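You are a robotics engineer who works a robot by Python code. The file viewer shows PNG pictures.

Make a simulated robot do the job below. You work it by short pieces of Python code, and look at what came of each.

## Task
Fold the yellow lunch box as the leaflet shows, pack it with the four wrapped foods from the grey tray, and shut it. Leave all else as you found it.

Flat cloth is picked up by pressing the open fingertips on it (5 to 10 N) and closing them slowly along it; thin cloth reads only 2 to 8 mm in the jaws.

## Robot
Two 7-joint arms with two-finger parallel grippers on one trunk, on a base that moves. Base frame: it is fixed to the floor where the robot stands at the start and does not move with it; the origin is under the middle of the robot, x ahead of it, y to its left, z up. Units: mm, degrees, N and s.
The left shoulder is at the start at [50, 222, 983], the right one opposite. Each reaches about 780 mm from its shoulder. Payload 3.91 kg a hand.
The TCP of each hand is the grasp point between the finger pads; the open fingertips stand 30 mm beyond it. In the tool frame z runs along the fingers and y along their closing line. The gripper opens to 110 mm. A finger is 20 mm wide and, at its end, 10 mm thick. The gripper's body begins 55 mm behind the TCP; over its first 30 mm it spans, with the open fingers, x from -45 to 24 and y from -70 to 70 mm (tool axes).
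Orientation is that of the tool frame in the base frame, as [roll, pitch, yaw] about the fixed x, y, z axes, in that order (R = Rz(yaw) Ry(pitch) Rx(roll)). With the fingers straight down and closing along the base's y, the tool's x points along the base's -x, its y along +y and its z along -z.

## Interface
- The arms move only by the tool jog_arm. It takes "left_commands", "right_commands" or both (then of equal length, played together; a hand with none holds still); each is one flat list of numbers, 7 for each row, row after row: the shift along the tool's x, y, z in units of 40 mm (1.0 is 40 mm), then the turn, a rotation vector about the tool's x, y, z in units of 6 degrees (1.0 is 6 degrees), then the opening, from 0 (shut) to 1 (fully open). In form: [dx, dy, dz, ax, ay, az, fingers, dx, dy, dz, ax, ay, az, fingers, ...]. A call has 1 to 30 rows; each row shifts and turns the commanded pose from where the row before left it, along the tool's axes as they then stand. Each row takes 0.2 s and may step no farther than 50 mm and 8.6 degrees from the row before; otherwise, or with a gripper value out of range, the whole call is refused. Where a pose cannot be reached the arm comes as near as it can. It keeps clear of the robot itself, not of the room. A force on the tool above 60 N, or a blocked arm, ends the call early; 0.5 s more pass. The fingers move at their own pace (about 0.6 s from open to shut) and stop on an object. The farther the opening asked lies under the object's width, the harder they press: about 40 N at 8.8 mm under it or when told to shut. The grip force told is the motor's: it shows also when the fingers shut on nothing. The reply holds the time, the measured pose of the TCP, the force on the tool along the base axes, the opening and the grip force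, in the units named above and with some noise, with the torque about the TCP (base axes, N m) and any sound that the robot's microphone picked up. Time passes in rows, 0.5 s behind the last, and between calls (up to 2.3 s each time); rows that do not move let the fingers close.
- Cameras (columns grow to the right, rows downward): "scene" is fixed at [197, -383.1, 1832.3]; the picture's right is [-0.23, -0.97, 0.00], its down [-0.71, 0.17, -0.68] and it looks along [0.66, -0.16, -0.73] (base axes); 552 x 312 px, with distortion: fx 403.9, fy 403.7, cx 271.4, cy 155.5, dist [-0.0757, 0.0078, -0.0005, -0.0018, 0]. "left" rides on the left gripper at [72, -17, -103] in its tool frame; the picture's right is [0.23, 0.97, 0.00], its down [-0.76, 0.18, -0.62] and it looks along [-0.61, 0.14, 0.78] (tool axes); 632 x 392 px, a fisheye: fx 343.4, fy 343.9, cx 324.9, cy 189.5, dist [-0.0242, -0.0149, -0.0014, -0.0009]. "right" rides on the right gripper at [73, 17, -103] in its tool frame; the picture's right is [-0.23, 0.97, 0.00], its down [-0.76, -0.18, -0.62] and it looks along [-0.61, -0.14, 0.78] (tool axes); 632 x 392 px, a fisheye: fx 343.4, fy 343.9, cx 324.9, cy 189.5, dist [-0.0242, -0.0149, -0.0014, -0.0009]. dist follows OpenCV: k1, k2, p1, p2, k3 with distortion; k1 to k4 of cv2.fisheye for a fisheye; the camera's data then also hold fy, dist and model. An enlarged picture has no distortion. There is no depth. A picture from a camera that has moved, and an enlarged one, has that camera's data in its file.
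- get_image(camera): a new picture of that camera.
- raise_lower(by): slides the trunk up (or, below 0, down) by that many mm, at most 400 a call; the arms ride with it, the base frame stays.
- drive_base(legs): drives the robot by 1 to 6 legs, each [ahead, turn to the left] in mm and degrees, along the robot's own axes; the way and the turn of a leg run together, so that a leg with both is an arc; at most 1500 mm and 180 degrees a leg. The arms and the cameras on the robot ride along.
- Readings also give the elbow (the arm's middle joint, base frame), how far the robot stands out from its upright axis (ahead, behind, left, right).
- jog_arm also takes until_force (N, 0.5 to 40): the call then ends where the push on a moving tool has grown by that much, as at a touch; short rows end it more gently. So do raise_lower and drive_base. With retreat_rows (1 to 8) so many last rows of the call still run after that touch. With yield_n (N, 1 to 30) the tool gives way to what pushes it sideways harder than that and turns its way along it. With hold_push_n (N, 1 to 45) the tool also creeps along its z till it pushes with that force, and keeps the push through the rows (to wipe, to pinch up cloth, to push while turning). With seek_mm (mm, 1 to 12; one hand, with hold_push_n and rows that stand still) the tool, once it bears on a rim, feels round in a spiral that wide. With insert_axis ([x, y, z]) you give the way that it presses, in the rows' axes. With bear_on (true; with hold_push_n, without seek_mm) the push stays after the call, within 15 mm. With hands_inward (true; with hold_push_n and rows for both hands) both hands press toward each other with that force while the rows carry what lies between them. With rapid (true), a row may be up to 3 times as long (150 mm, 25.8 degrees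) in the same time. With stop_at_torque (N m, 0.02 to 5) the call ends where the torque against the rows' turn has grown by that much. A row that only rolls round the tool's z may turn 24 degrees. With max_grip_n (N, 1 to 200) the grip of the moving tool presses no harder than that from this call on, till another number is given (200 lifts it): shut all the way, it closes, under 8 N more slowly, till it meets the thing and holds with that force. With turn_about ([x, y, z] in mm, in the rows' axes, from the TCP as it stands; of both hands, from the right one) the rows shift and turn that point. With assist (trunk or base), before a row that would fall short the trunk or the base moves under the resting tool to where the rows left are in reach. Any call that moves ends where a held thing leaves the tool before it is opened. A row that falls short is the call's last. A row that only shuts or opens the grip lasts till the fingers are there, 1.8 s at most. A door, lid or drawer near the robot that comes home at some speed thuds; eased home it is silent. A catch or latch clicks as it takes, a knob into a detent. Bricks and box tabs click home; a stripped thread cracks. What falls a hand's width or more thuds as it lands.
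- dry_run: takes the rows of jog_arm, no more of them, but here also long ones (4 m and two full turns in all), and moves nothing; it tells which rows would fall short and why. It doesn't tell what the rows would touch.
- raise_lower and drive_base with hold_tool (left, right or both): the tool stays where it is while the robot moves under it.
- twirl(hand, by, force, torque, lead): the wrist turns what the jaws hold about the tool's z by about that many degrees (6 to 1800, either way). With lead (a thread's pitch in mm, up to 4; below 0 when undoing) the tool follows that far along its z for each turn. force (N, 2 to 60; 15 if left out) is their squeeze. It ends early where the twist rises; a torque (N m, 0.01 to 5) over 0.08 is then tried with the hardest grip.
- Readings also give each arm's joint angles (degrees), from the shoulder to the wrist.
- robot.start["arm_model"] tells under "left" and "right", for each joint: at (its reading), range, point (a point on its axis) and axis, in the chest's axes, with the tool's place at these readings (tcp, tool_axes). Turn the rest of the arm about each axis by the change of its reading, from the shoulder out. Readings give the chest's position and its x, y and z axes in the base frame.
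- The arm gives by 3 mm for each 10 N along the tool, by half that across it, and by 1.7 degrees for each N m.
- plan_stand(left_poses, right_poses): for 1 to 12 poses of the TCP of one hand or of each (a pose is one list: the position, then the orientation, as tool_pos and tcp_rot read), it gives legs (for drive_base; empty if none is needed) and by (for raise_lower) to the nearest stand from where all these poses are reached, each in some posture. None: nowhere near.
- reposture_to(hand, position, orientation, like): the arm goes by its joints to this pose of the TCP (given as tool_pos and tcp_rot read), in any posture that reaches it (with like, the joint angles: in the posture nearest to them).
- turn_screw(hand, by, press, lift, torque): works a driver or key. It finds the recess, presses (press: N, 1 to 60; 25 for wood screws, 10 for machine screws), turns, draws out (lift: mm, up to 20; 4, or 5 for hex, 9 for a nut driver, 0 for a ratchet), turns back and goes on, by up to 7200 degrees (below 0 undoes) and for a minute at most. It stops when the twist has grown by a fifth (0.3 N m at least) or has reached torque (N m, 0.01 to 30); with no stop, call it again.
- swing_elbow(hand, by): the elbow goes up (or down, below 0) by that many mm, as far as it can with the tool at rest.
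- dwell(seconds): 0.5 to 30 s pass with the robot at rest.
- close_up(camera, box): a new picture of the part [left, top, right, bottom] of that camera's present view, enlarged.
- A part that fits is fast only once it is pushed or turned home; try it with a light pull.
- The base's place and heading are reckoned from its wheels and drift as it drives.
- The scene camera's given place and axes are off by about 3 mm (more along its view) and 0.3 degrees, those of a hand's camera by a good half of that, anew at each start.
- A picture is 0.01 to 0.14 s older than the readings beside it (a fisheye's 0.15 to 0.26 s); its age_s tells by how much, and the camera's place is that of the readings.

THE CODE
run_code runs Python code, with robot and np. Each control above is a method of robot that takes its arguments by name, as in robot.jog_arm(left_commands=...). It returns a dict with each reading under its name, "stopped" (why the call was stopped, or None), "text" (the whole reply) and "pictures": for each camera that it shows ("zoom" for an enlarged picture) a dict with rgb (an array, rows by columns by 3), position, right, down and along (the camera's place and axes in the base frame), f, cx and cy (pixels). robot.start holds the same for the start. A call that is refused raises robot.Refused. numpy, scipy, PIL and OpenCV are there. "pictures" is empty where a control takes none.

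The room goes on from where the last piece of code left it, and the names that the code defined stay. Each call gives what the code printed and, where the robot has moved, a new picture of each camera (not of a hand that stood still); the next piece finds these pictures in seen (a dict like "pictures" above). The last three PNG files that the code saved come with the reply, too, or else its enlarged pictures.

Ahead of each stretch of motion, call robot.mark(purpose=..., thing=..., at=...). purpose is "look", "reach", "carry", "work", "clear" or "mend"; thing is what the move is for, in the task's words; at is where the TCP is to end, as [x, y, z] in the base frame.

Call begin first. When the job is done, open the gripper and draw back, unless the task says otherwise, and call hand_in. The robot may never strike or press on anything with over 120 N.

Request:
begin()

```text
The code runs in /workdir/runs/start0.
time: 0.0
left_tool_pos: [399.6, 48.9, 1058.2]
left_tcp_rot: [-179.9, -0.1, -179.9]
left_force: [0.4, -0.5, 0.6]
left_torque: [0.01, -0.01, 0.01]
left_opening: 110.0
left_gripper_force: 0.0
left_joint angles: [116.5, 17.0, -74.6, 81.1, 113.9, -115.2, 72.9]
left_elbow: [306.0, 293.2, 1117.4]
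right_tool_pos: [306.8, -262.1, 1082.0]
right_tcp_rot: [-180.0, -0.1, 179.9]
right_force: [0.0, -0.1, -0.4]
right_torque: [-0.01, 0.03, 0.01]
right_opening: 110.0
right_gripper_force: 0.1
right_joint angles: [-8.0, 131.4, 45.0, 105.0, -40.0, 104.1, -138.2]
right_elbow: [95.7, -434.4, 1187.7]
trunk travel left (down, up): [-225.0, 257.0]
robot x, y, heading: [-0.6, 2.9, 0.2]
stands out: [445.0, 293.0, 359.0, 511.0]
chest position: [0.3, 0.2, 983.4]
chest axes: [[1.0, 0.0, 0.0], [0.0, 1.0, 0.0], [0.0, 0.0, 1.0]]
at 0 s; pictures: scene, right, left
```

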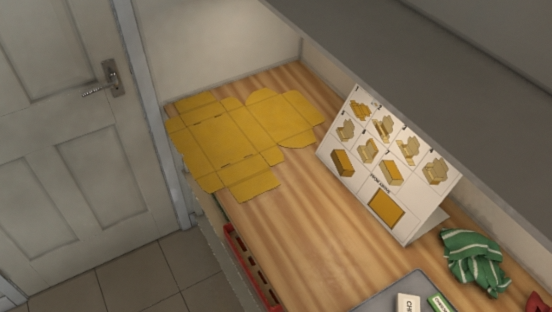

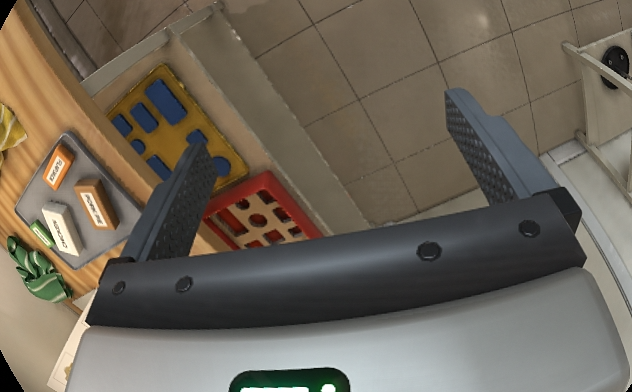

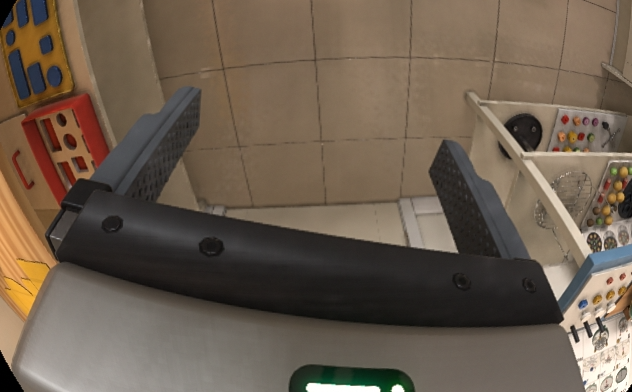

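```python
import numpy as np, cv2
from PIL import Image
print(robot.start.keys())
print(robot.start['arm_model'])
for k,v in robot.start['pictures'].items():
    print(k,{a:b for a,b in v.items() if a!='rgb'})
r=robot.close_up(camera='scene',box=[305,75,475,255])
z=r['pictures']['zoom']; print(z['rgb'].shape,{a:b for a,b in z.items() if a!='rgb'})
Image.fromarray(z['rgb']).save('leaf.png')
r=robot.close_up(camera='scene',box=[155,75,335,215])
zb=r['pictures']['zoom']; print(zb['rgb'].shape,{a:b for a,b in zb.items() if a!='rgb'})
Image.fromarray(zb['rgb']).save('blank.png')
```

```text
dict_keys(['stopped', 'text', 'time', 'left_tool_pos', 'left_tcp_rot', 'left_force', 'left_torque', 'left_opening', 'left_gripper_force', 'left_joint angles', 'left_elbow', 'right_tool_pos', 'right_tcp_rot', 'right_force', 'right_torque', 'right_opening', 'right_gripper_force', 'right_joint angles', 'right_elbow', 'trunk travel left (down, up)', 'robot x, y, heading', 'stands out', 'chest position', 'chest axes', 'pictures', 'arm_model'])
{'left': {'at': [116.45, 17.04, -74.57, 81.05, 113.88, -115.17, 72.93], 'range': [[-66.0, 170.0], [-23.0, 147.0], [-147.0, 147.0], [2.0, 144.0], [-164.0, 164.0], [-115.0, 115.0], [-172.0, 172.0]], 'point': [[50.0, 157.8, 0.0], [50.0, 222.2, 0.0], [126.4, 248.4, 38.0], [307.4, 291.0, 134.0], [348.4, 220.0, 180.6], [400.5, 50.6, 264.0], [400.4, 50.5, 209.0]], 'axis': [[0.0, -1.0, 0.0], [-0.4454, 0.0, 0.8953], [-0.856, -0.2931, -0.4259], [0.4992, -0.2545, -0.8283], [-0.2659, 0.8648, -0.4259], [-0.9562, -0.2928, 0.0024], [0.0021, 0.0014, 1.0]], 'slides': [False, False, False, False, False, False, False], 'tcp': [400.1, 50.4, 74.0], 'tool_axes': [[-1.0, 0.0007, 0.0021], [0.0007, 1.0, -0.0014], [-0.0021, -0.0014, -1.0]]}, 'right': {'at': [-7.95, 131.42, 45.0,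 104.97, -39.99, 104.09, -138.19], 'range': [[-66.0, 170.0], [-23.0, 147.0], [-147.0, 147.0], [2.0, 144.0], [-164.0, 164.0], [-115.0, 115.0], [-172.0, 172.0]], 'point': [[50.0, -157.8, 0.0], [50.0, -222.2, 0.0], [58.2, -289.2, 58.5], [92.7, -436.0, 203.5], [165.2, -388.6, 240.9], [306.9, -262.2, 288.6], [307.0, -262.2, 233.6]], 'axis': [[0.0, -1.0, 0.0], [-0.9904, 0.0, 0.1384], [0.0915, -0.7498, 0.6552], [-0.6269, 0.4678, 0.623], [0.7238, 0.6456, 0.2435], [-0.6656, 0.7463, -0.0004], [0.0004, -0.0002, -1.0]], 'slides': [False, False, False, False, False, False, False], 'tcp': [307.0, -262.2, 98.6], 'tool_axes': [[-1.0, 0.0013, -0.0004], [0.0013, 1.0, -0.0002], [0.0004, -0.0002, -1.0]]}}
scene {'position': array([ 197. , -383.1, 1832.3]), 'right': array([-0.2343, -0.9722,  0.    ]), 'down': array([-0.712 ,  0.1716, -0.6809]), 'along': array([ 0.662 , -0.1595, -0.7324]), 'f': 403.9, 'cx': 271.4, 'cy': 155.5, 'fy': 403.7, 'dist': array([-0.0757,  0.0078, -0.0005, -0.0018,  0.    ]), 'model': 'radial', 'age_s': 0.051}
right {'position': array([ 235.2, -244.4, 1184.9]), 'right': array([0.2284, 0.9735, 0.0016]), 'down': array([ 0.7609, -0.1796,  0.6236]), 'along': array([ 0.6073, -0.1413, -0.7818]), 'f': 343.4, 'cx': 324.9, 'cy': 189.5, 'fy': 343.9, 'dist': array([-0.0242, -0.0149, -0.0014, -0.0009]), 'model': 'fisheye', 'age_s': 0.203}
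left {'position': array([ 327.3,   32.9, 1161.2]), 'right': array([-0.2261,  0.9741, -0.001 ]), 'down': array([0.7628, 0.1777, 0.6218]), 'along': array([ 0.6058,  0.1398, -0.7832]), 'f': 343.4, 'cx': 324.9, 'cy': 189.5, 'fy': 343.9, 'dist': array([-0.0242, -0.0149, -0.0014, -0.0009]), 'model': 'fisheye', 'age_s': 0.184}
(315, 552, 3) {'position': array([ 197. , -383.1, 1832.3]), 'right': array([-0.2343, -0.9722,  0.    ]), 'down': array([-0.712 ,  0.1716, -0.6809]), 'along': array([ 0.662 , -0.1595, -0.7324]), 'f': 687.4, 'cx': 69.1, 'cy': 140.3, 'age_s': 0.051}
(315, 552, 3) {'position': array([ 197. , -383.1, 1832.3]), 'right': array([-0.2343, -0.9722,  0.    ]), 'down': array([-0.712 ,  0.1716, -0.6809]), 'along': array([ 0.662 , -0.1595, -0.7324]), 'f': 900.1, 'cx': 335.4, 'cy': 180.8, 'age_s': 0.051}
at 0 s; pictures: leaf.png, blank.png
```

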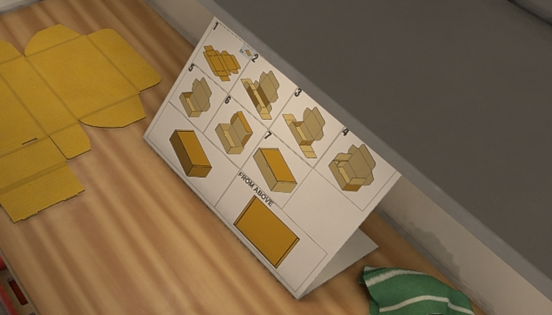

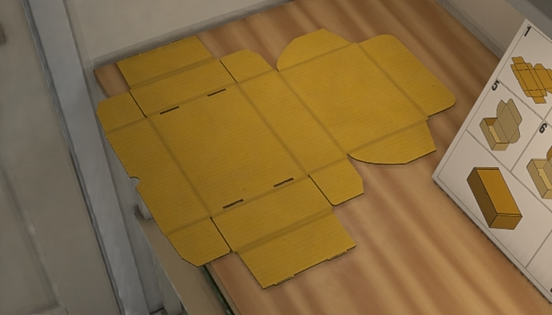

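```python
def zoom(cam,box,name=None,scale=2):
    r=robot.close_up(camera=cam,box=[int(b) for b in box]); z=r['pictures']['zoom']
    if name:
        im=Image.fromarray(z['rgb']); im=im.resize((int(im.width*scale),int(im.height*scale)),Image.LANCZOS); im.save(name)
    return z
z1=zoom('scene',[330,85,422,137],'l1.png')
z2=zoom('scene',[375,125,467,187],'l2.png')
z3=zoom('scene',[320,115,422,190],'l3.png')
```

```text
at 0 s; pictures: l1.png, l2.png, l3.png
```

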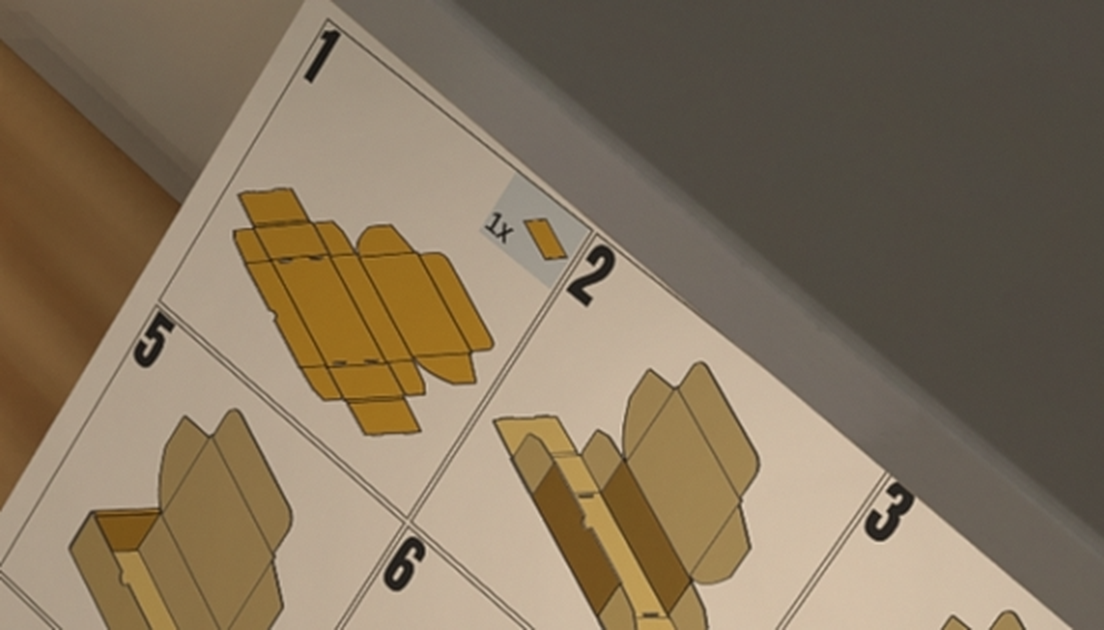

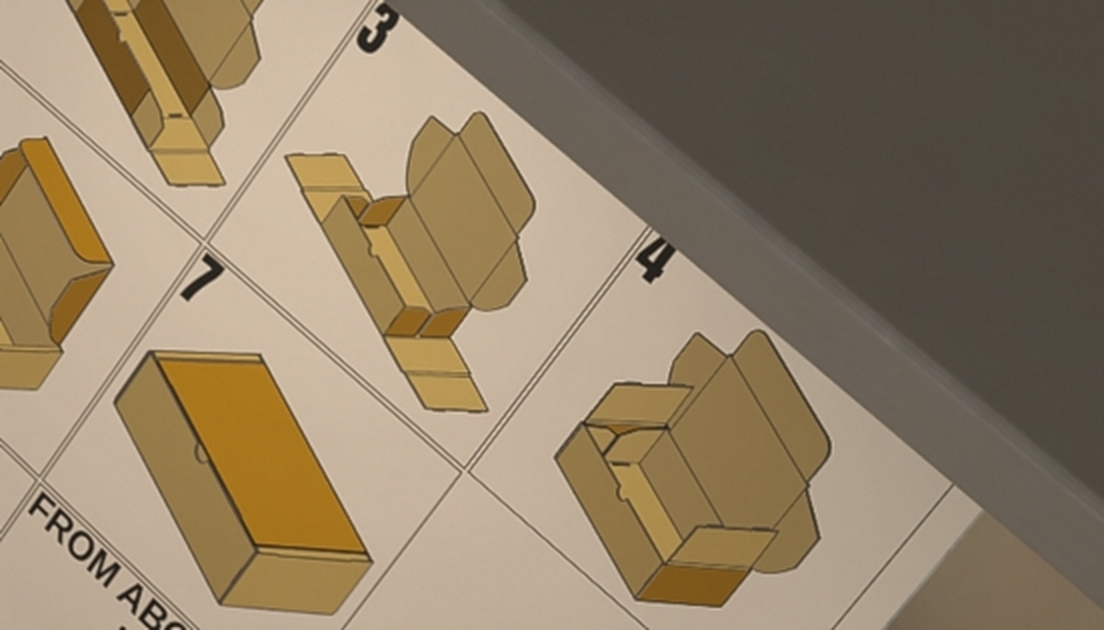

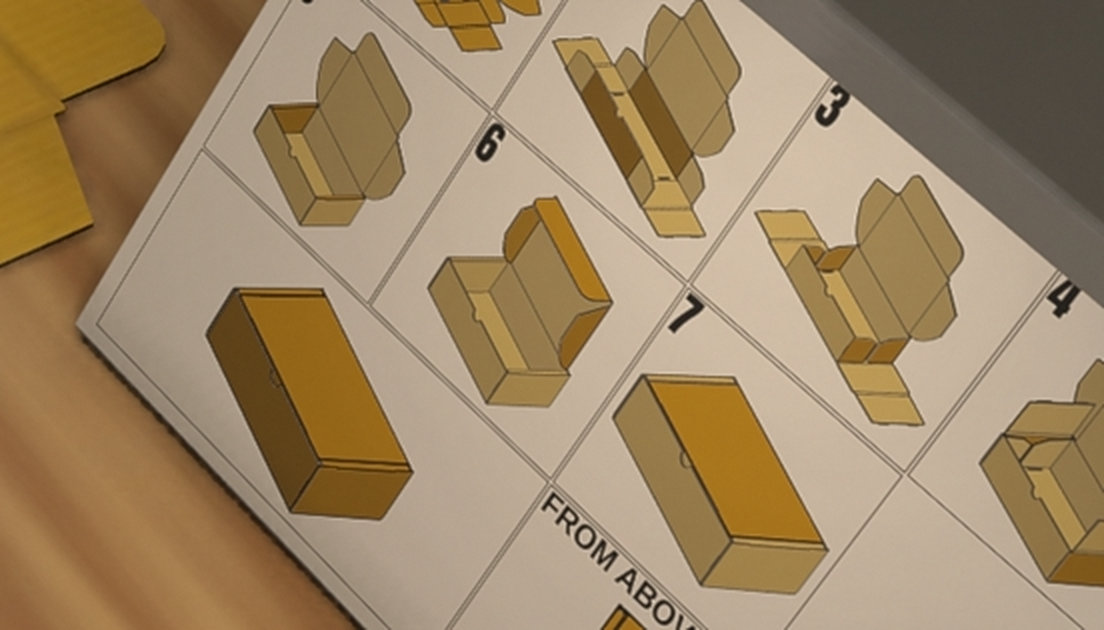

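```python
SC=robot.start['pictures']['scene']
def mosaic(cam,x0,y0,x1,y1,S=6,tw=92,th=52):
    # undistorted mosaic with f=S*f0; returns dict like picture
    tiles=[]
    ys=list(range(y0,y1,th-6)); xs=list(range(x0,x1,tw-8))
    for y in ys:
        for x in xs:
            xx=min(x,552-tw); yy=min(y,312-th)
            tiles.append(zoom(cam,[xx,yy,xx+tw,yy+th]))
    F=S*403.9
    # bounds
    b=[]
    for t in tiles:
        h,w=t['rgb'].shape[:2]
        b.append([(-t['cx'])/t['f'],(-t['cy'])/t['f'],(w-1-t['cx'])/t['f'],(h-1-t['cy'])/t['f']])
    b=np.array(b); u0,v0=b[:,0].min(),b[:,1].min(); u1,v1=b[:,2].max(),b[:,3].max()
    W=int((u1-u0)*F);H=int((v1-v0)*F)
    acc=np.zeros((H,W,3),np.float32); ws=np.zeros((H,W),np.float32)
    for t in tiles:
        s=F/t['f']; M=np.array([[s,0,-t['cx']*s-u0*F],[0,s,-t['cy']*s-v0*F]])
        h,w=t['rgb'].shape[:2]
        wt=np.minimum.outer(np.minimum(np.arange(h),np.arange(h)[::-1]),np.minimum(np.arange(w),np.arange(w)[::-1])).astype(np.float32)
        wt=np.clip(wt,0,20)
        acc+=cv2.warpAffine(t['rgb'].astype(np.float32)*wt[...,None],M,(W,H)); ws+=cv2.warpAffine(wt,M,(W,H))
    out=dict(tiles[0]); out['rgb']=np.clip(acc/np.maximum(ws,1e-3)[...,None],0,255).astype(np.uint8); out['f']=F; out['cx']=-u0*F; out['cy']=-v0*F
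    return out
ML=mosaic('scene',305,78,470,250)
print(ML['rgb'].shape); Image.fromarray(ML['rgb']).save('ml.png')
MB=mosaic('scene',155,75,320,205)
print(MB['rgb'].shape,MB['f'],MB['cx'],MB['cy']); Image.fromarray(MB['rgb']).save('mb.png')
```

```text
(1178, 1093, 3)
(872, 1062, 3) 2423.3999999999996 703.5677419354838 487.9322080520129
at 0 s; pictures: ml.png, mb.png
```

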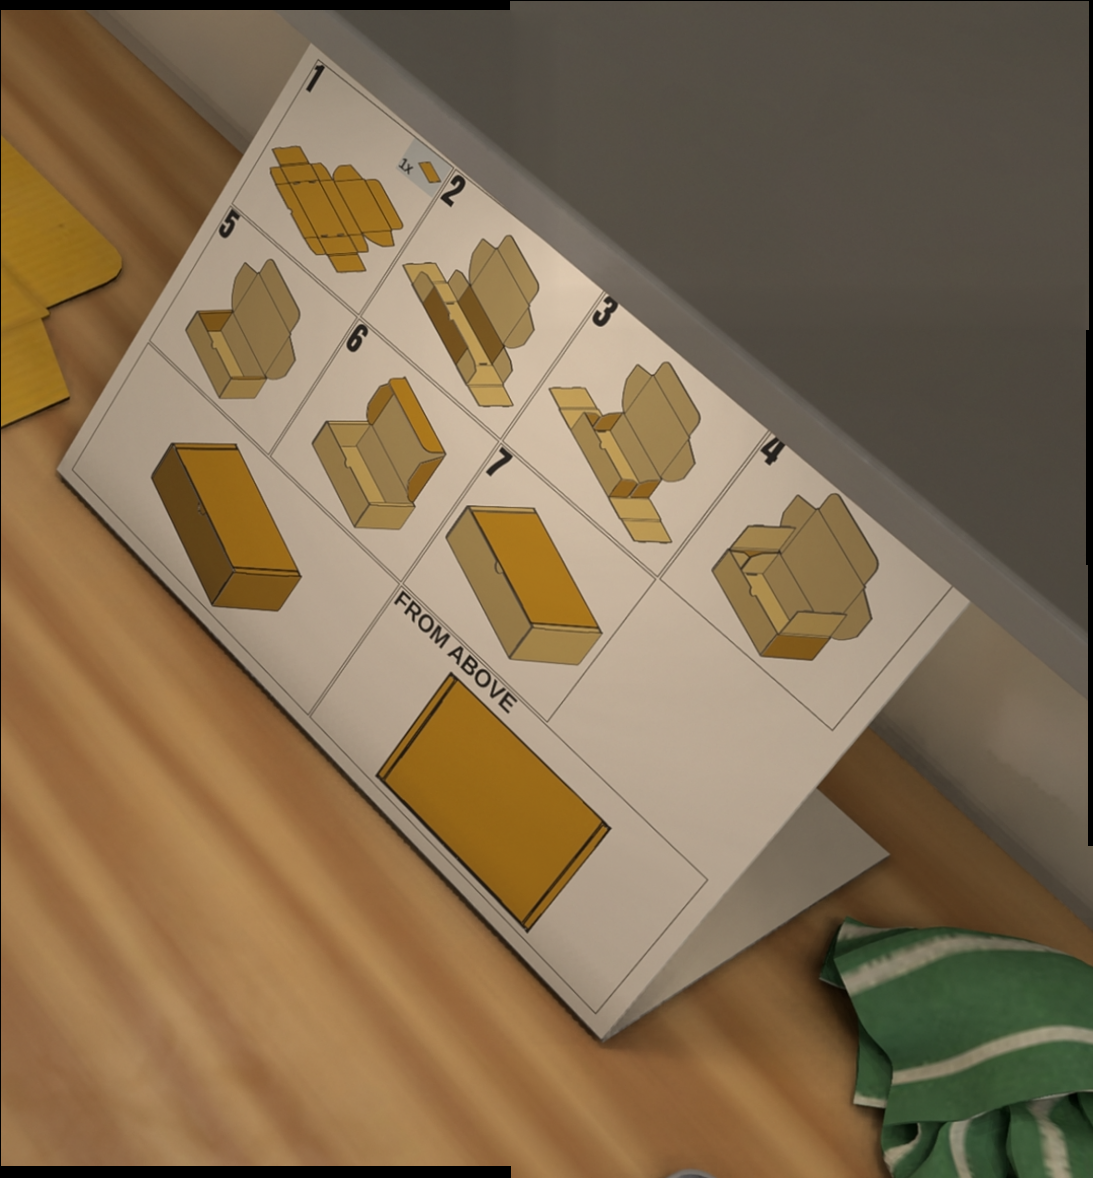

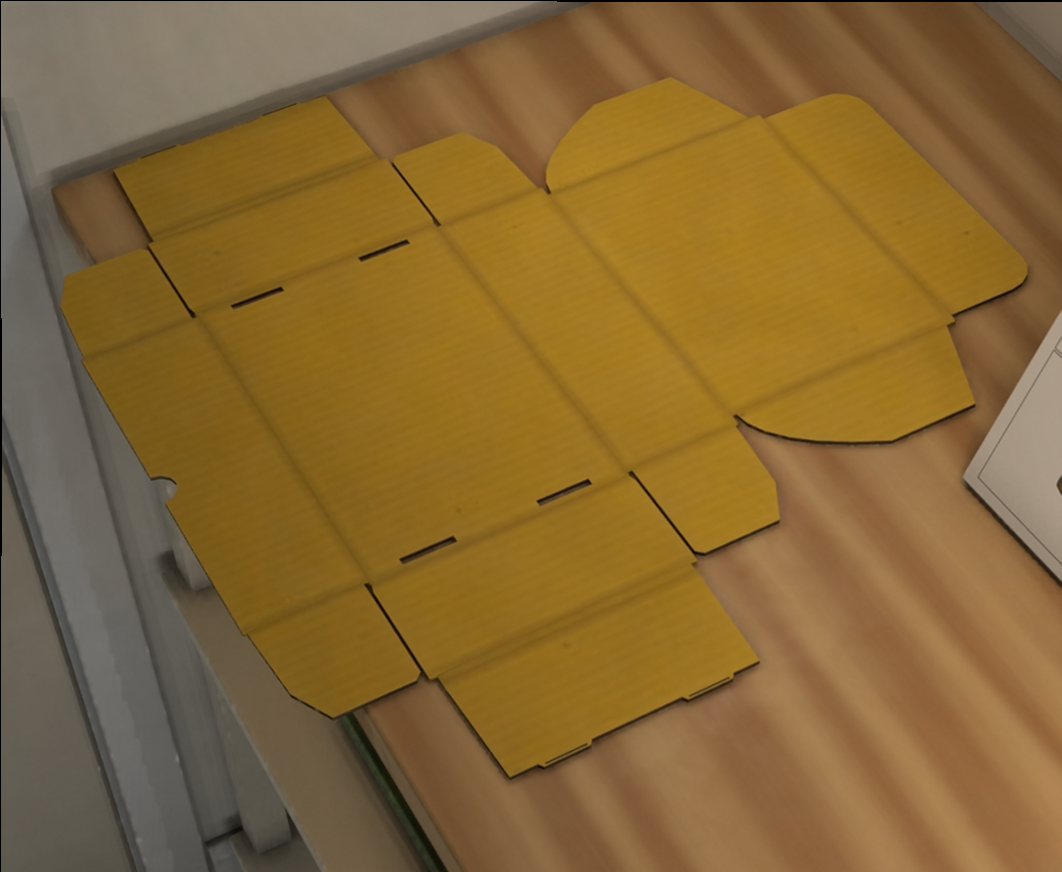

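```python
src=np.float32([[311,43],[969,600],[604,1040],[57,469]]); dst=np.float32([[0,0],[1700,0],[1700,1200],[0,1200]])
Image.fromarray(cv2.warpPerspective(ML['rgb'],cv2.getPerspectiveTransform(src,dst),(1700,1200),flags=cv2.INTER_CUBIC)).save('lr.png')
zr=zoom('right',[0,120,170,310],'zr.png',2)
zl=zoom('left',[0,220,110,340],'zl.png',2)
for z in (zr,zl): print({a:b for a,b in z.items() if a!='rgb'}, z['rgb'].shape)
```

```text
{'position': array([ 235.2, -244.4, 1184.9]), 'right': array([0.2284, 0.9735, 0.0016]), 'down': array([ 0.7609, -0.1796,  0.6236]), 'along': array([ 0.6073, -0.1413, -0.7818]), 'f': 530.8, 'cx': 891.3, 'cy': 239.1, 'age_s': 0.203} (632, 632, 3)
{'position': array([ 327.3,   32.9, 1161.2]), 'right': array([-0.2261,  0.9741, -0.001 ]), 'down': array([0.7628, 0.1777, 0.6218]), 'along': array([ 0.6058,  0.1398, -0.7832]), 'f': 592.9, 'cx': 1068.9, 'cy': 37.6, 'age_s': 0.184} (632, 632, 3)
at 0 s; pictures: lr.png, zr.png, zl.png
```

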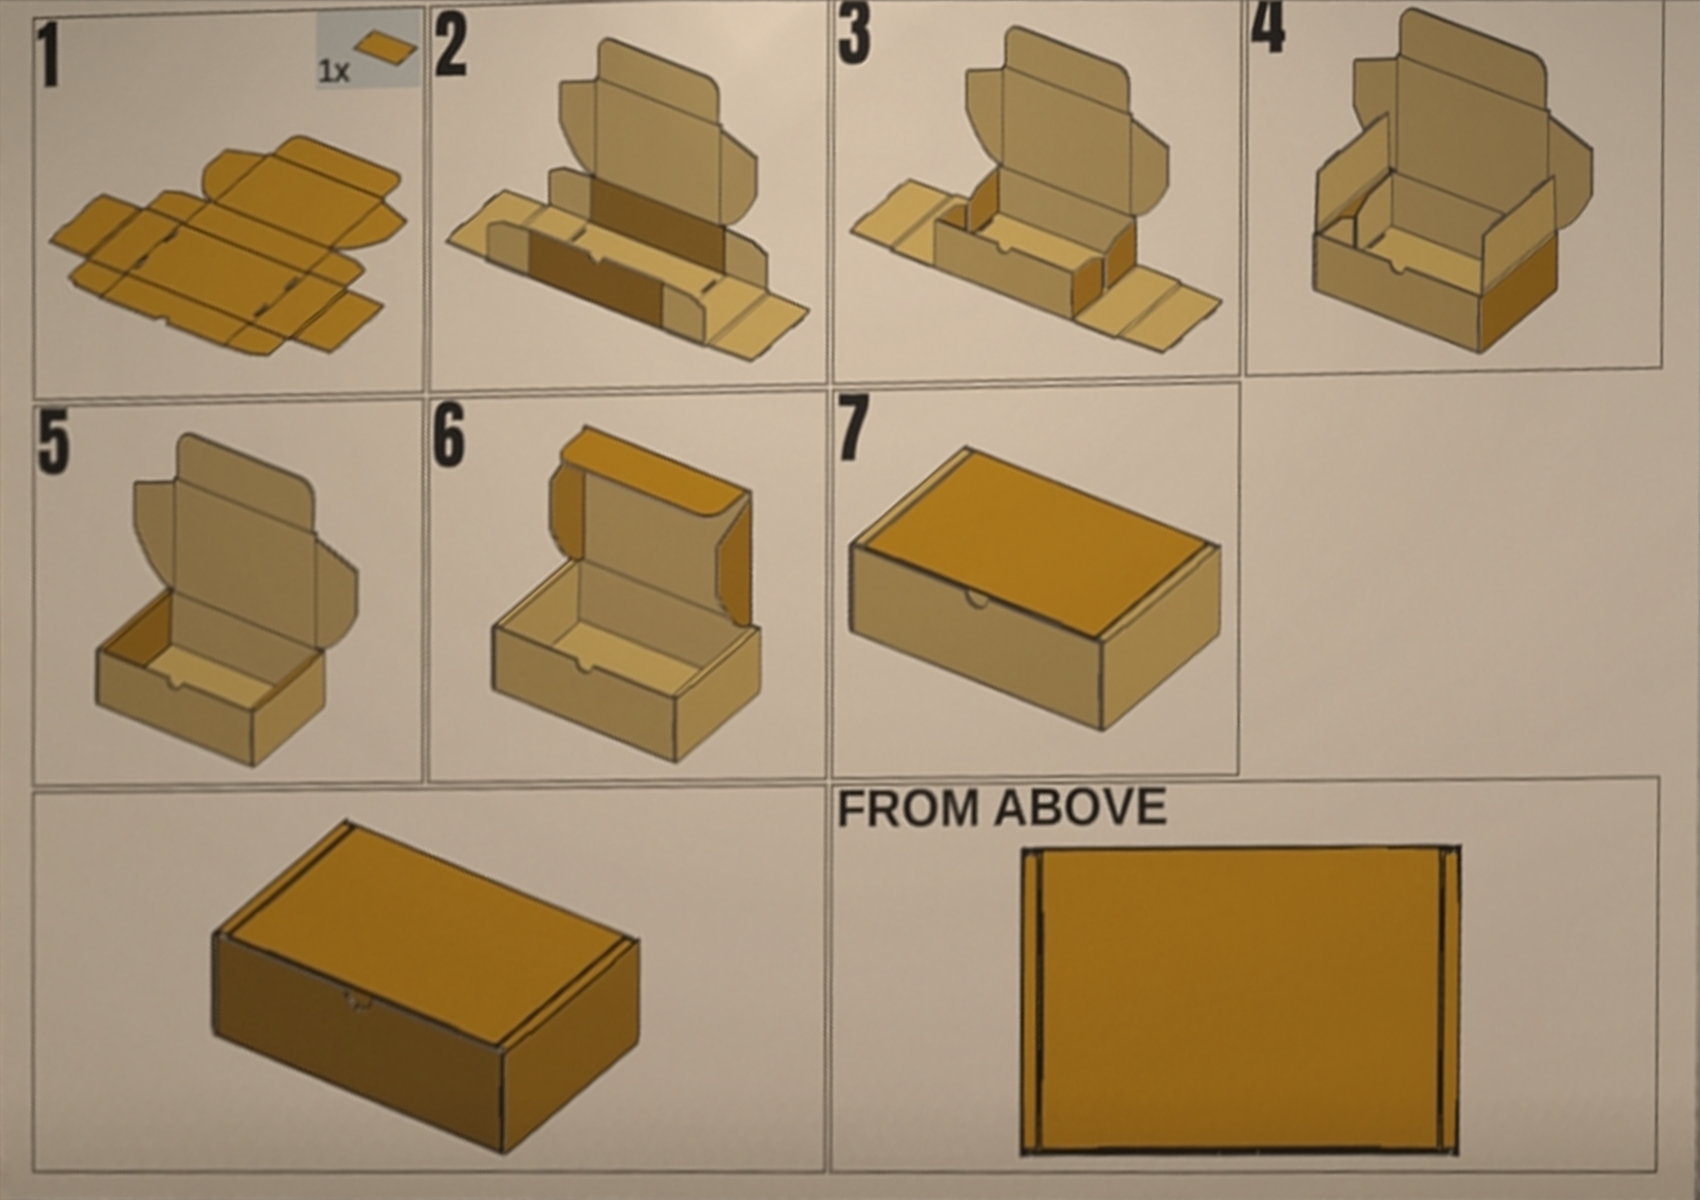

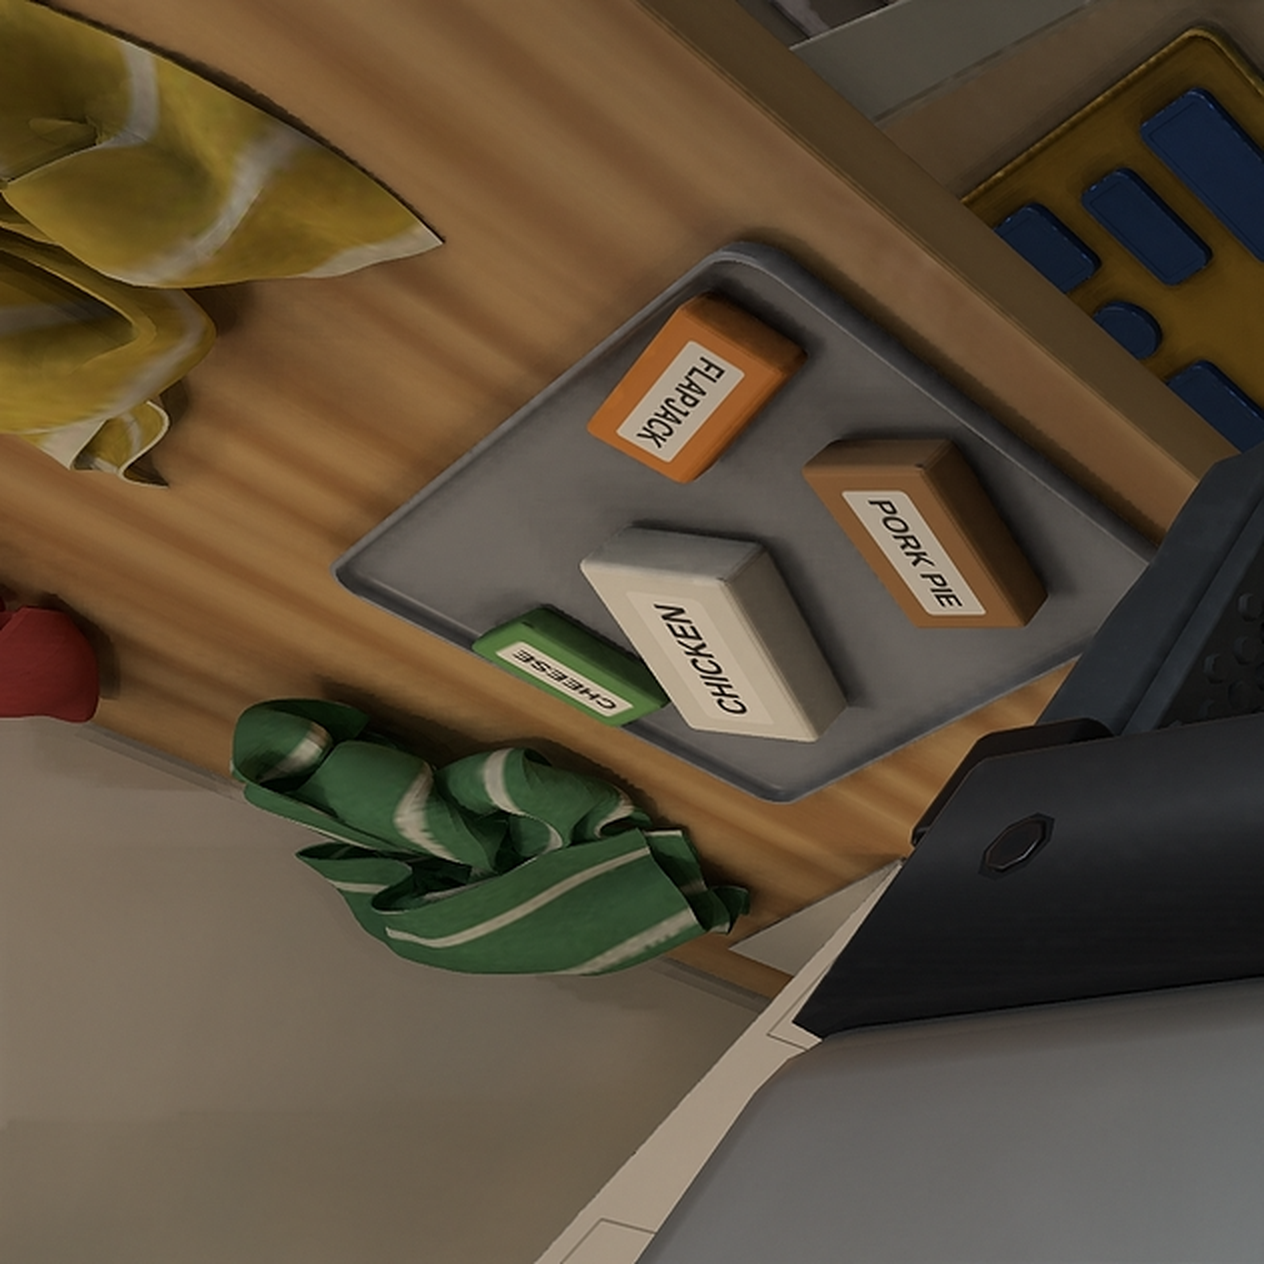

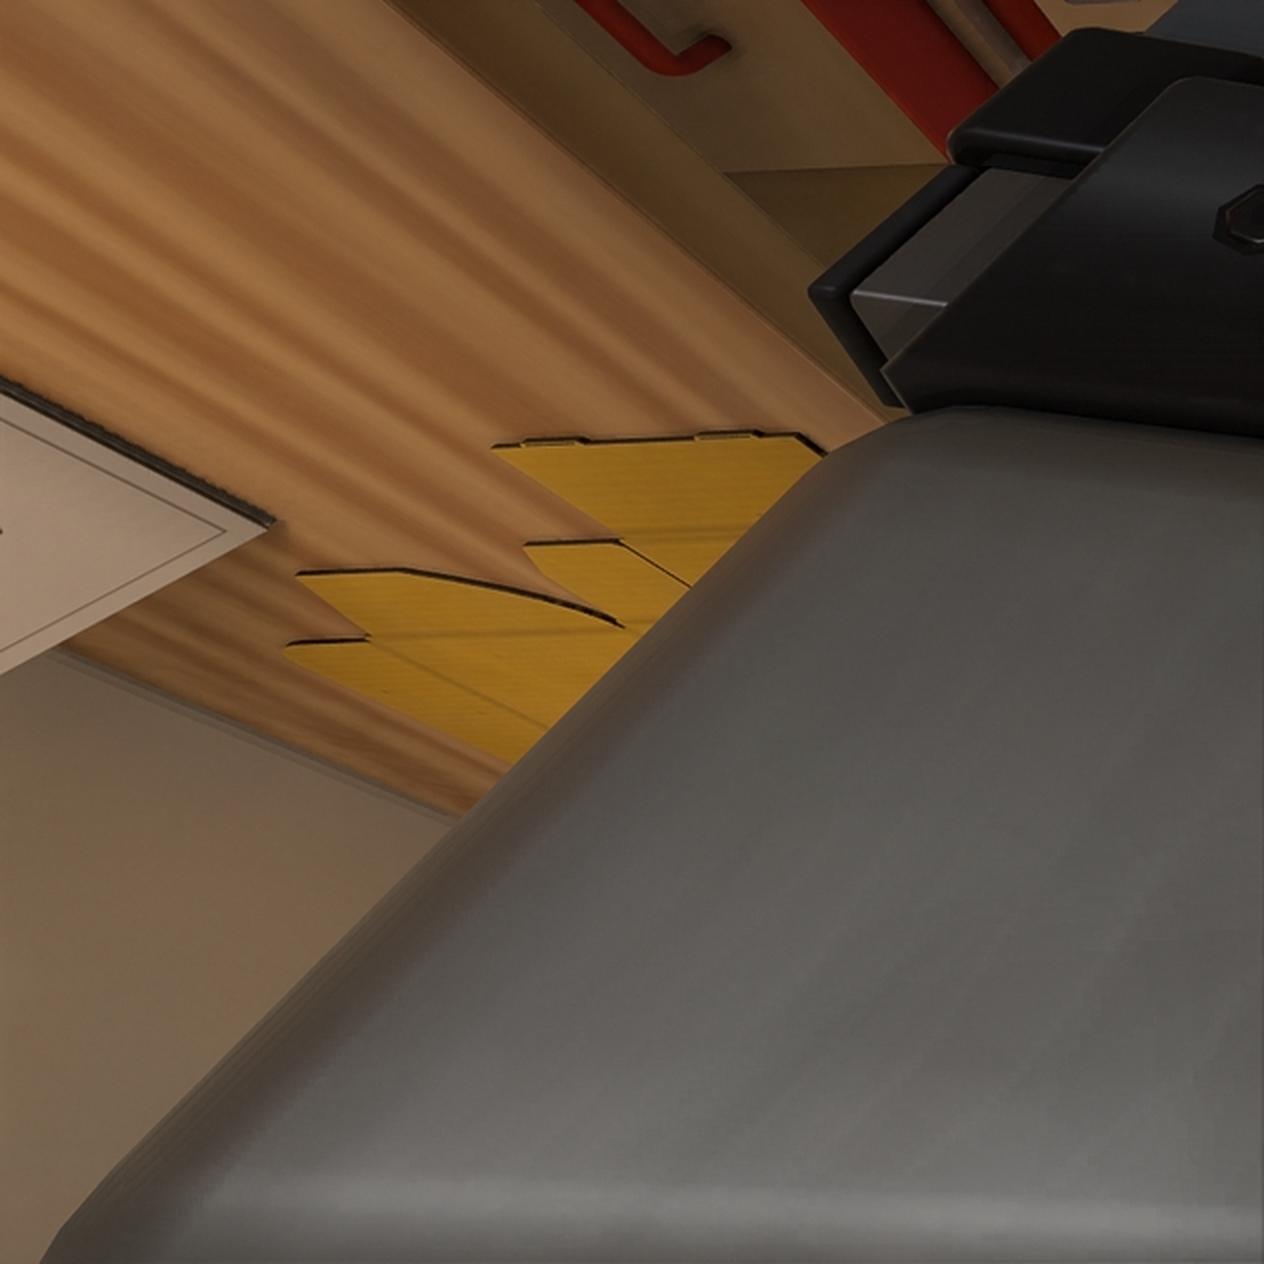

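```python
def ray(p,u,v):
    if p.get('model')=='fisheye':
        K=np.array([[p['f'],0,p['cx']],[0,p['fy'],p['cy']],[0,0,1]])
        xd=(u-p['cx'])/p['f']; yd=(v-p['cy'])/p['fy']; td=np.hypot(xd,yd); th=td; k=p['dist']
        for i in range(20): th=td/(1+k[0]*th**2+k[1]*th**4+k[2]*th**6+k[3]*th**8)
        s=np.sin(th)/max(td,1e-9); d=p['right']*xd*s+p['down']*yd*s+p['along']*np.cos(th)
    elif p.get('model')=='radial':
        K=np.array([[p['f'],0,p['cx']],[0,p['fy'],p['cy']],[0,0,1]])
        x,y=cv2.undistortPoints(np.array([[[u,v]]],float),K,p['dist'])[0,0]
        d=p['right']*x+p['down']*y+p['along']
    else:
        d=p['right']*(u-p['cx'])/p['f']+p['down']*(v-p['cy'])/p['f']+p['along']
    return np.array(p['position'],float),d/np.linalg.norm(d)
def proj(p,P):
    P=np.asarray(P,float); d=P-p['position']; x=d@p['right']; y=d@p['down']; z=d@p['along']
    if p.get('model')=='fisheye':
        r=np.hypot(x,y); th=np.arctan2(r,z); k=p['dist']; td=th*(1+k[0]*th**2+k[1]*th**4+k[2]*th**6+k[3]*th**8)
        s=td/np.maximum(r,1e-9); u=p['cx']+p['f']*x*s; v=p['cy']+p['fy']*y*s
        bad=th>1.45; u=np.where(bad,-1e4,u)
        return np.stack([u,v],-1)
    x=x/z;y=y/z
    if p.get('model')=='radial':
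        k1,k2,p1,p2,k3=p['dist']; r2=x*x+y*y; s=1+k1*r2+k2*r2*r2
        x,y=x*s+2*p1*x*y+p2*(r2+2*x*x), y*s+p1*(r2+2*y*y)+2*p2*x*y
        return np.stack([p['cx']+p['f']*x,p['cy']+p['fy']*y],-1)
    return np.stack([np.where(z>0,p['cx']+p['f']*x,-1e4),p['cy']+p['f']*y],-1)
def tri(*rays):
    A=np.zeros((3,3));b=np.zeros(3)
    for o,d in rays: M=np.eye(3)-np.outer(d,d); A+=M; b+=M@o
    P=np.linalg.solve(A,b); return P,[round(float(np.linalg.norm(np.cross(P-o,d))),1) for o,d in rays]
def onz(p,u,v,z):
    o,d=ray(p,u,v); return o+d*(z-o[2])/d[2]
np.set_printoptions(precision=1,suppress=True)
h=lambda u,v:((u+.5)/2-.5,(v+.5)/2-.5)
for a,b in [((759,661),(493,449)),((510,777),(795,436)),((975,404),(297,575)),((779,520),(526,546)),((737,415),(624,628)),((964,478),(272,528)),((893,440),(402,573))]:
    print(tri(ray(MB,*a),ray(zl,*h(*b))))
print(tri(ray(ML,889,854),ray(zr,*h(729,947))))
```

```text
(array([ 963.6, -598.9,  841.2]), [1.9, 1.9])
(array([ 921.1, -458.8,  840.8]), [1.9, 1.9])
(array([1117.9, -767.4,  841.2]), [2.1, 2.1])
(array([1057.8, -634.5,  841. ]), [1.8, 1.8])
(array([1142.4, -631.7,  841.2]), [1.4, 1.4])
(array([1062.3, -742.5,  843.1]), [1.8, 1.8])
(array([1102.5, -713. ,  840.9]), [1.4, 1.4])
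(array([  729.5, -1063.6,   834.1]), [0.1, 0.1])
at 0 s; pictures: none, as the robot has not moved
```

```python
def plan(p,z,x0,x1,y0,y1,s=1.0,grid=100,T=None):
    # image: up = +x, left = +y (in frame T: 4x4 local->base)
    H=int((x1-x0)*s);W=int((y1-y0)*s)
    X=x1-(np.arange(H)+.5)/s; Y=y1-(np.arange(W)+.5)/s
    P=np.stack(np.broadcast_arrays(X[:,None],Y[None,:],z),-1).astype(float)
    if T is not None: P=P@T[:3,:3].T+T[:3,3]
    uv=proj(p,P).astype(np.float32)
    im=cv2.remap(p['rgb'],uv[...,0],uv[...,1],cv2.INTER_CUBIC)
    if grid:
        ov=im.copy()
        for x in np.arange(np.ceil(x0/grid)*grid,x1,grid):
            r=int((x1-x)*s); cv2.line(ov,(0,r),(W,r),(0,255,255),1); cv2.putText(im,str(int(x)),(2,r-2),0,0.45,(255,255,255),1);cv2.putText(ov,str(int(x)),(2,r-2),0,0.45,(255,255,255),1)
        for y in np.arange(np.ceil(y0/grid)*grid,y1,grid):
            c=int((y1-y)*s); cv2.line(ov,(c,0),(c,H),(0,255,255),1); cv2.putText(im,str(int(y)),(c+2,12),0,0.45,(255,255,255),1);cv2.putText(ov,str(int(y)),(c+2,12),0,0.45,(255,255,255),1)
        im=cv2.addWeighted(im,0.65,ov,0.35,0)
    return im
def save(im,n): Image.fromarray(im).save(n)
MA=mosaic('scene',0,0,552,312,S=3,tw=184,th=104)
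save(MA['rgb'],'ma.png')
save(plan(MA,839,200,1800,-1500,100,0.7),'p1.png')
save(plan(robot.start['pictures']['right'],839,-200,1200,-1500,100,0.7),'p2.png')
```

```text
at 0 s; pictures: ma.png, p1.png, p2.png
```

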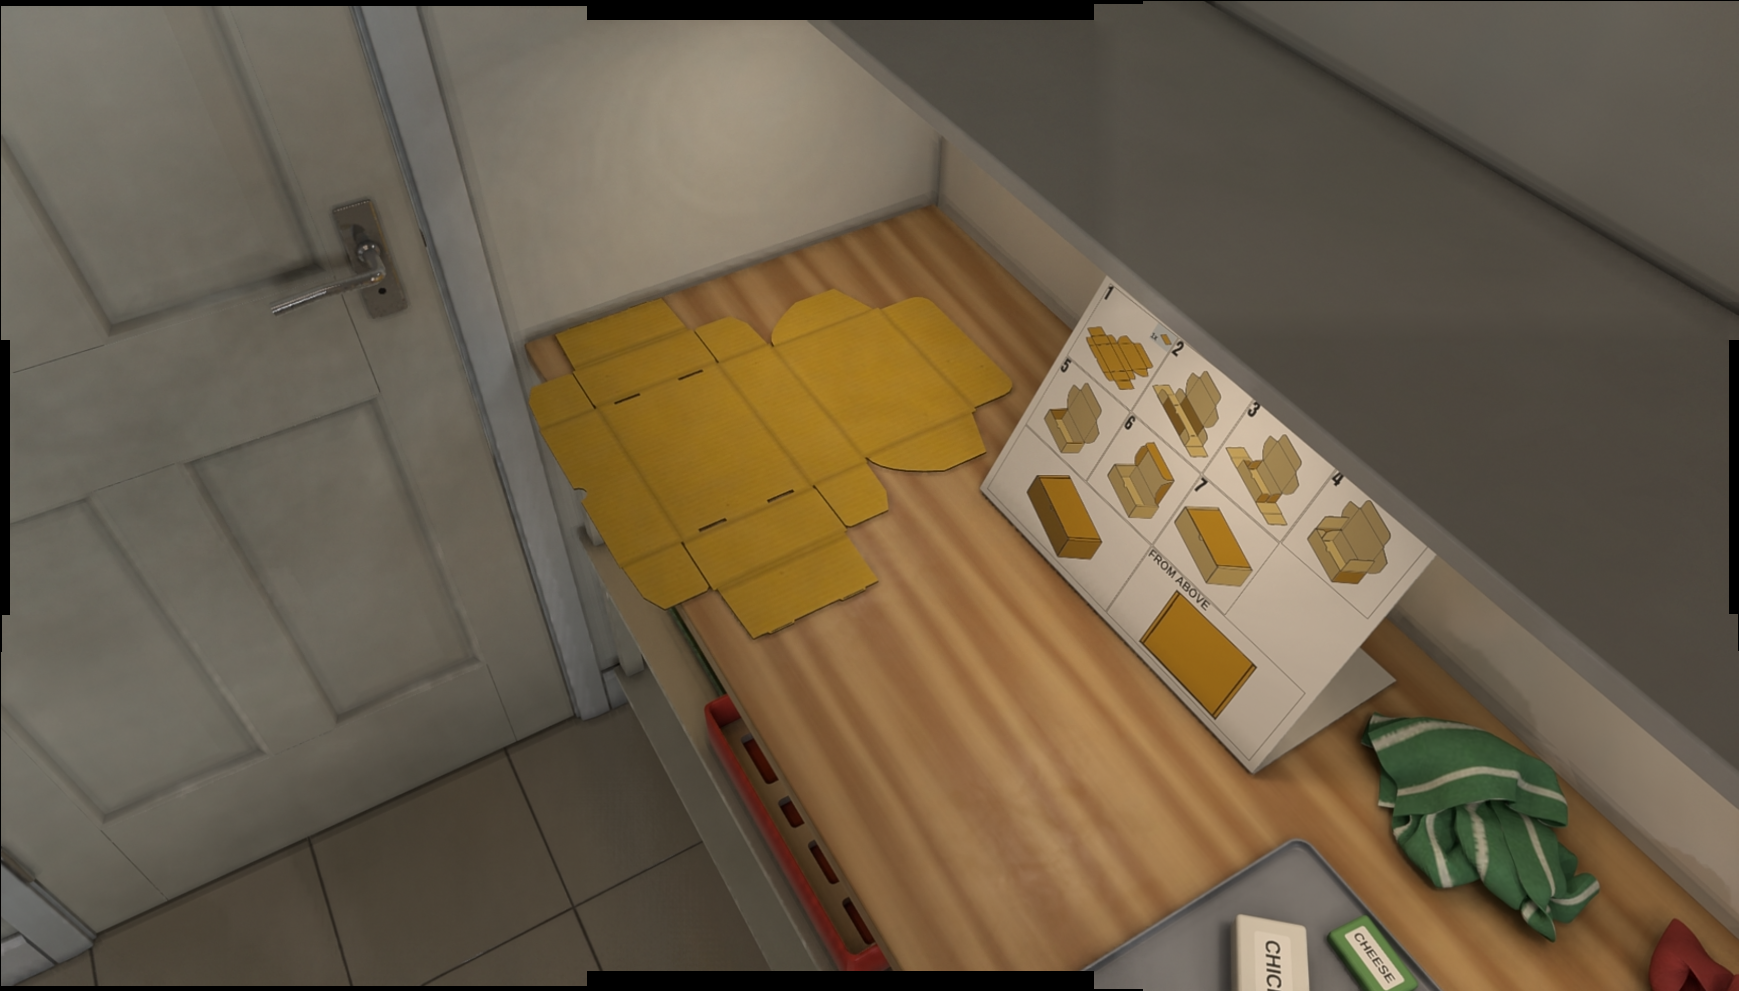

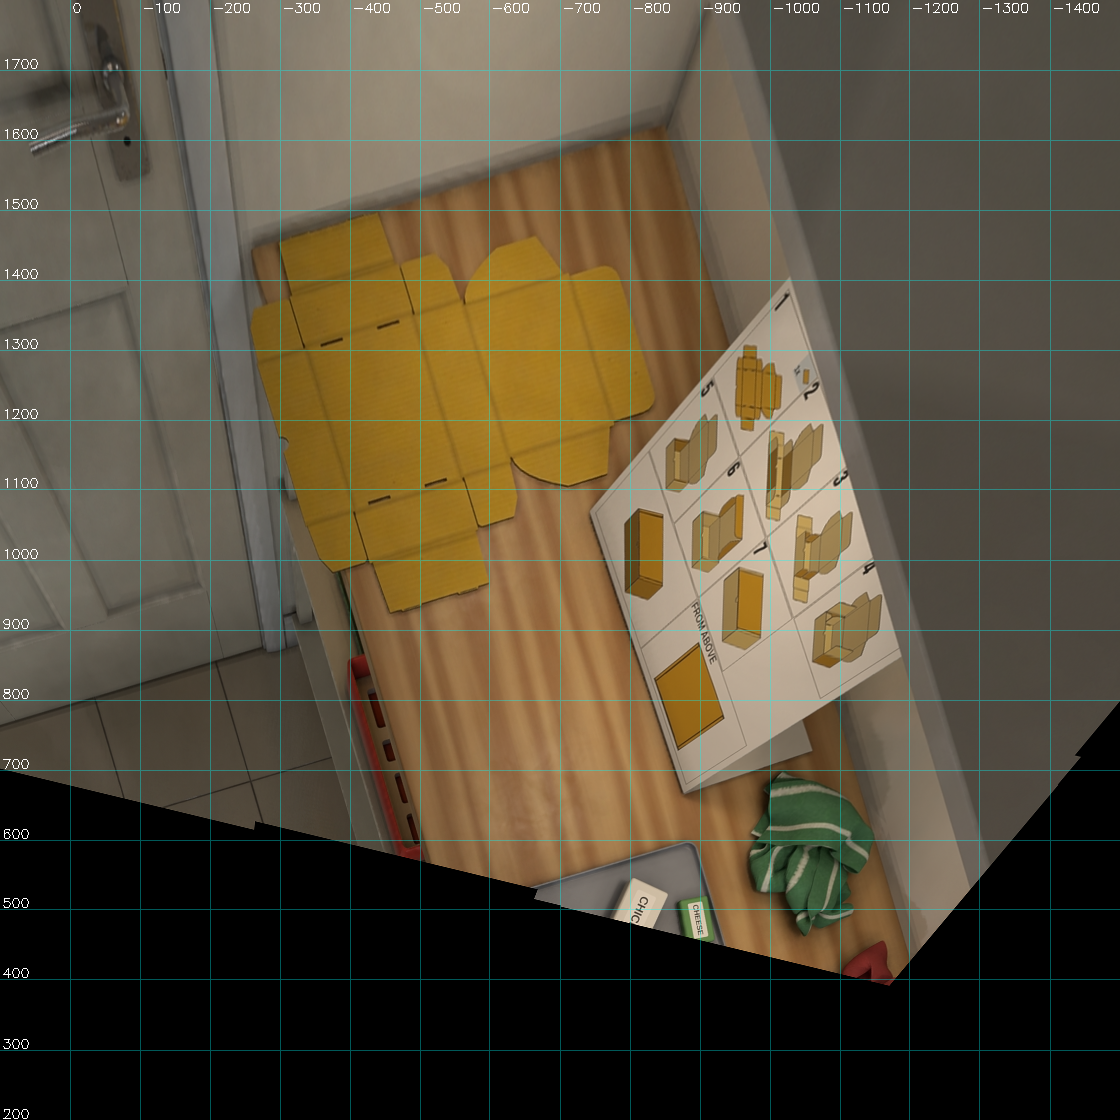

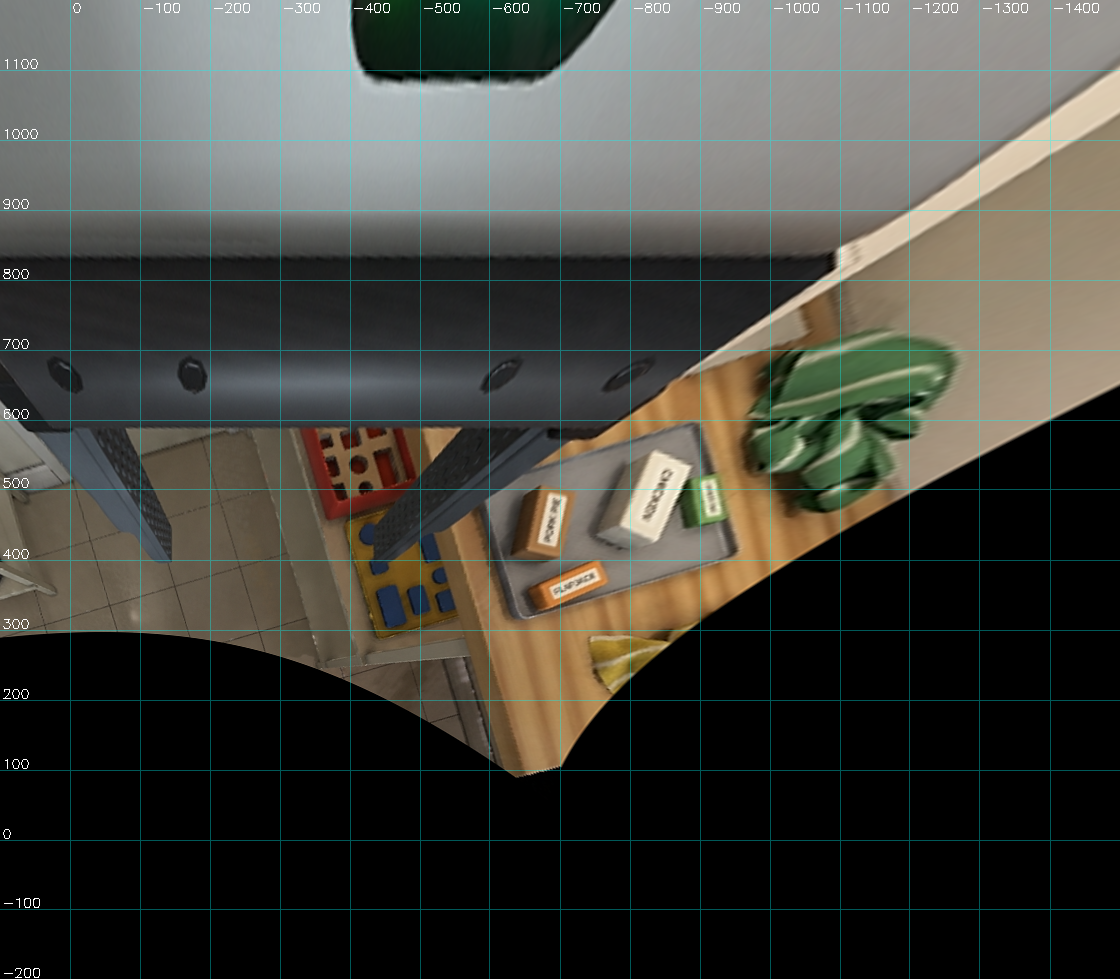

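```python
e1=onz(MA,526,343,839); e2=onz(MA,888,966,839); e3=onz(MA,680,606,839); w1=onz(MA,936,207,839)
print(e1,e2,e3,w1)
ang=np.degrees(np.arctan2(*(e1-e2)[1::-1])); print(ang, np.degrees(np.arctan2(*(w1-e1)[1::-1])))
pts={'baseFL':(195,316),'baseBL':(440,225),'baseFR':(368,585),'baseBR':(631,471),'lidBL':(549,192),'lidBR':(737,415),'lidTL':(760,116),'lidTR':(955,320),'frontL':(82,358),'frontR':(244,635),'inRF':(510,777),'inRB':(759,661),'inLF':(114,171),'inLB':(326,97)}
th=np.radians(ang-90); TC=np.eye(4); TC[:2,:2]=[[np.cos(th),-np.sin(th)],[np.sin(th),np.cos(th)]]; TC[:2,3]=e1[:2]
def toC(P): return (np.asarray(P,float)-TC[:3,3])@TC[:3,:3]
def toB(P): return np.asarray(P,float)@TC[:3,:3].T+TC[:3,3]
for k,v in pts.items(): print(k,toC(onz(MB,*v,841)))
print('cam',toC(SC['position']),'robot',toC([0,0,0]))
save(plan(MB,841,-100,560,-620,40,2,grid=50,T=TC),'p1.png')
save(plan(MA,839,-400,700,-1400,100,0.8,grid=100,T=TC),'p2.png')
```

```text
[1444.3 -261.4  839. ] [ 572.5 -505.4  839. ] [ 982.4 -391.8  839. ] [1612.3 -850.6  839. ]
15.63684655654036 -74.0883461181783
baseFL [  33.3 -158.4  841. ]
baseBL [ 196.2 -154.7  841. ]
baseFR [  37.8 -403.5  841. ]
baseBR [ 201.1 -398.   841. ]
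lidBL [ 269.5 -159.5  841. ]
lidBR [ 275.  -388.7  841. ]
lidTL [ 423.8 -158.4  841. ]
lidTR [ 428.2 -383.   841. ]
frontL [ -37.8 -160.1  841. ]
frontR [ -33.5 -403.5  841. ]
inRF [  48.6 -555.1  841. ]
inRB [ 195.4 -551.5  841. ]
inLF [ 37.3  -6.2 841. ]
inLB [184.8  -2.1 841. ]
cam [ -219.  -1233.9  1832.3] robot [ -641.  -1320.4     0. ]
at 0 s; pictures: p1.png, p2.png
```

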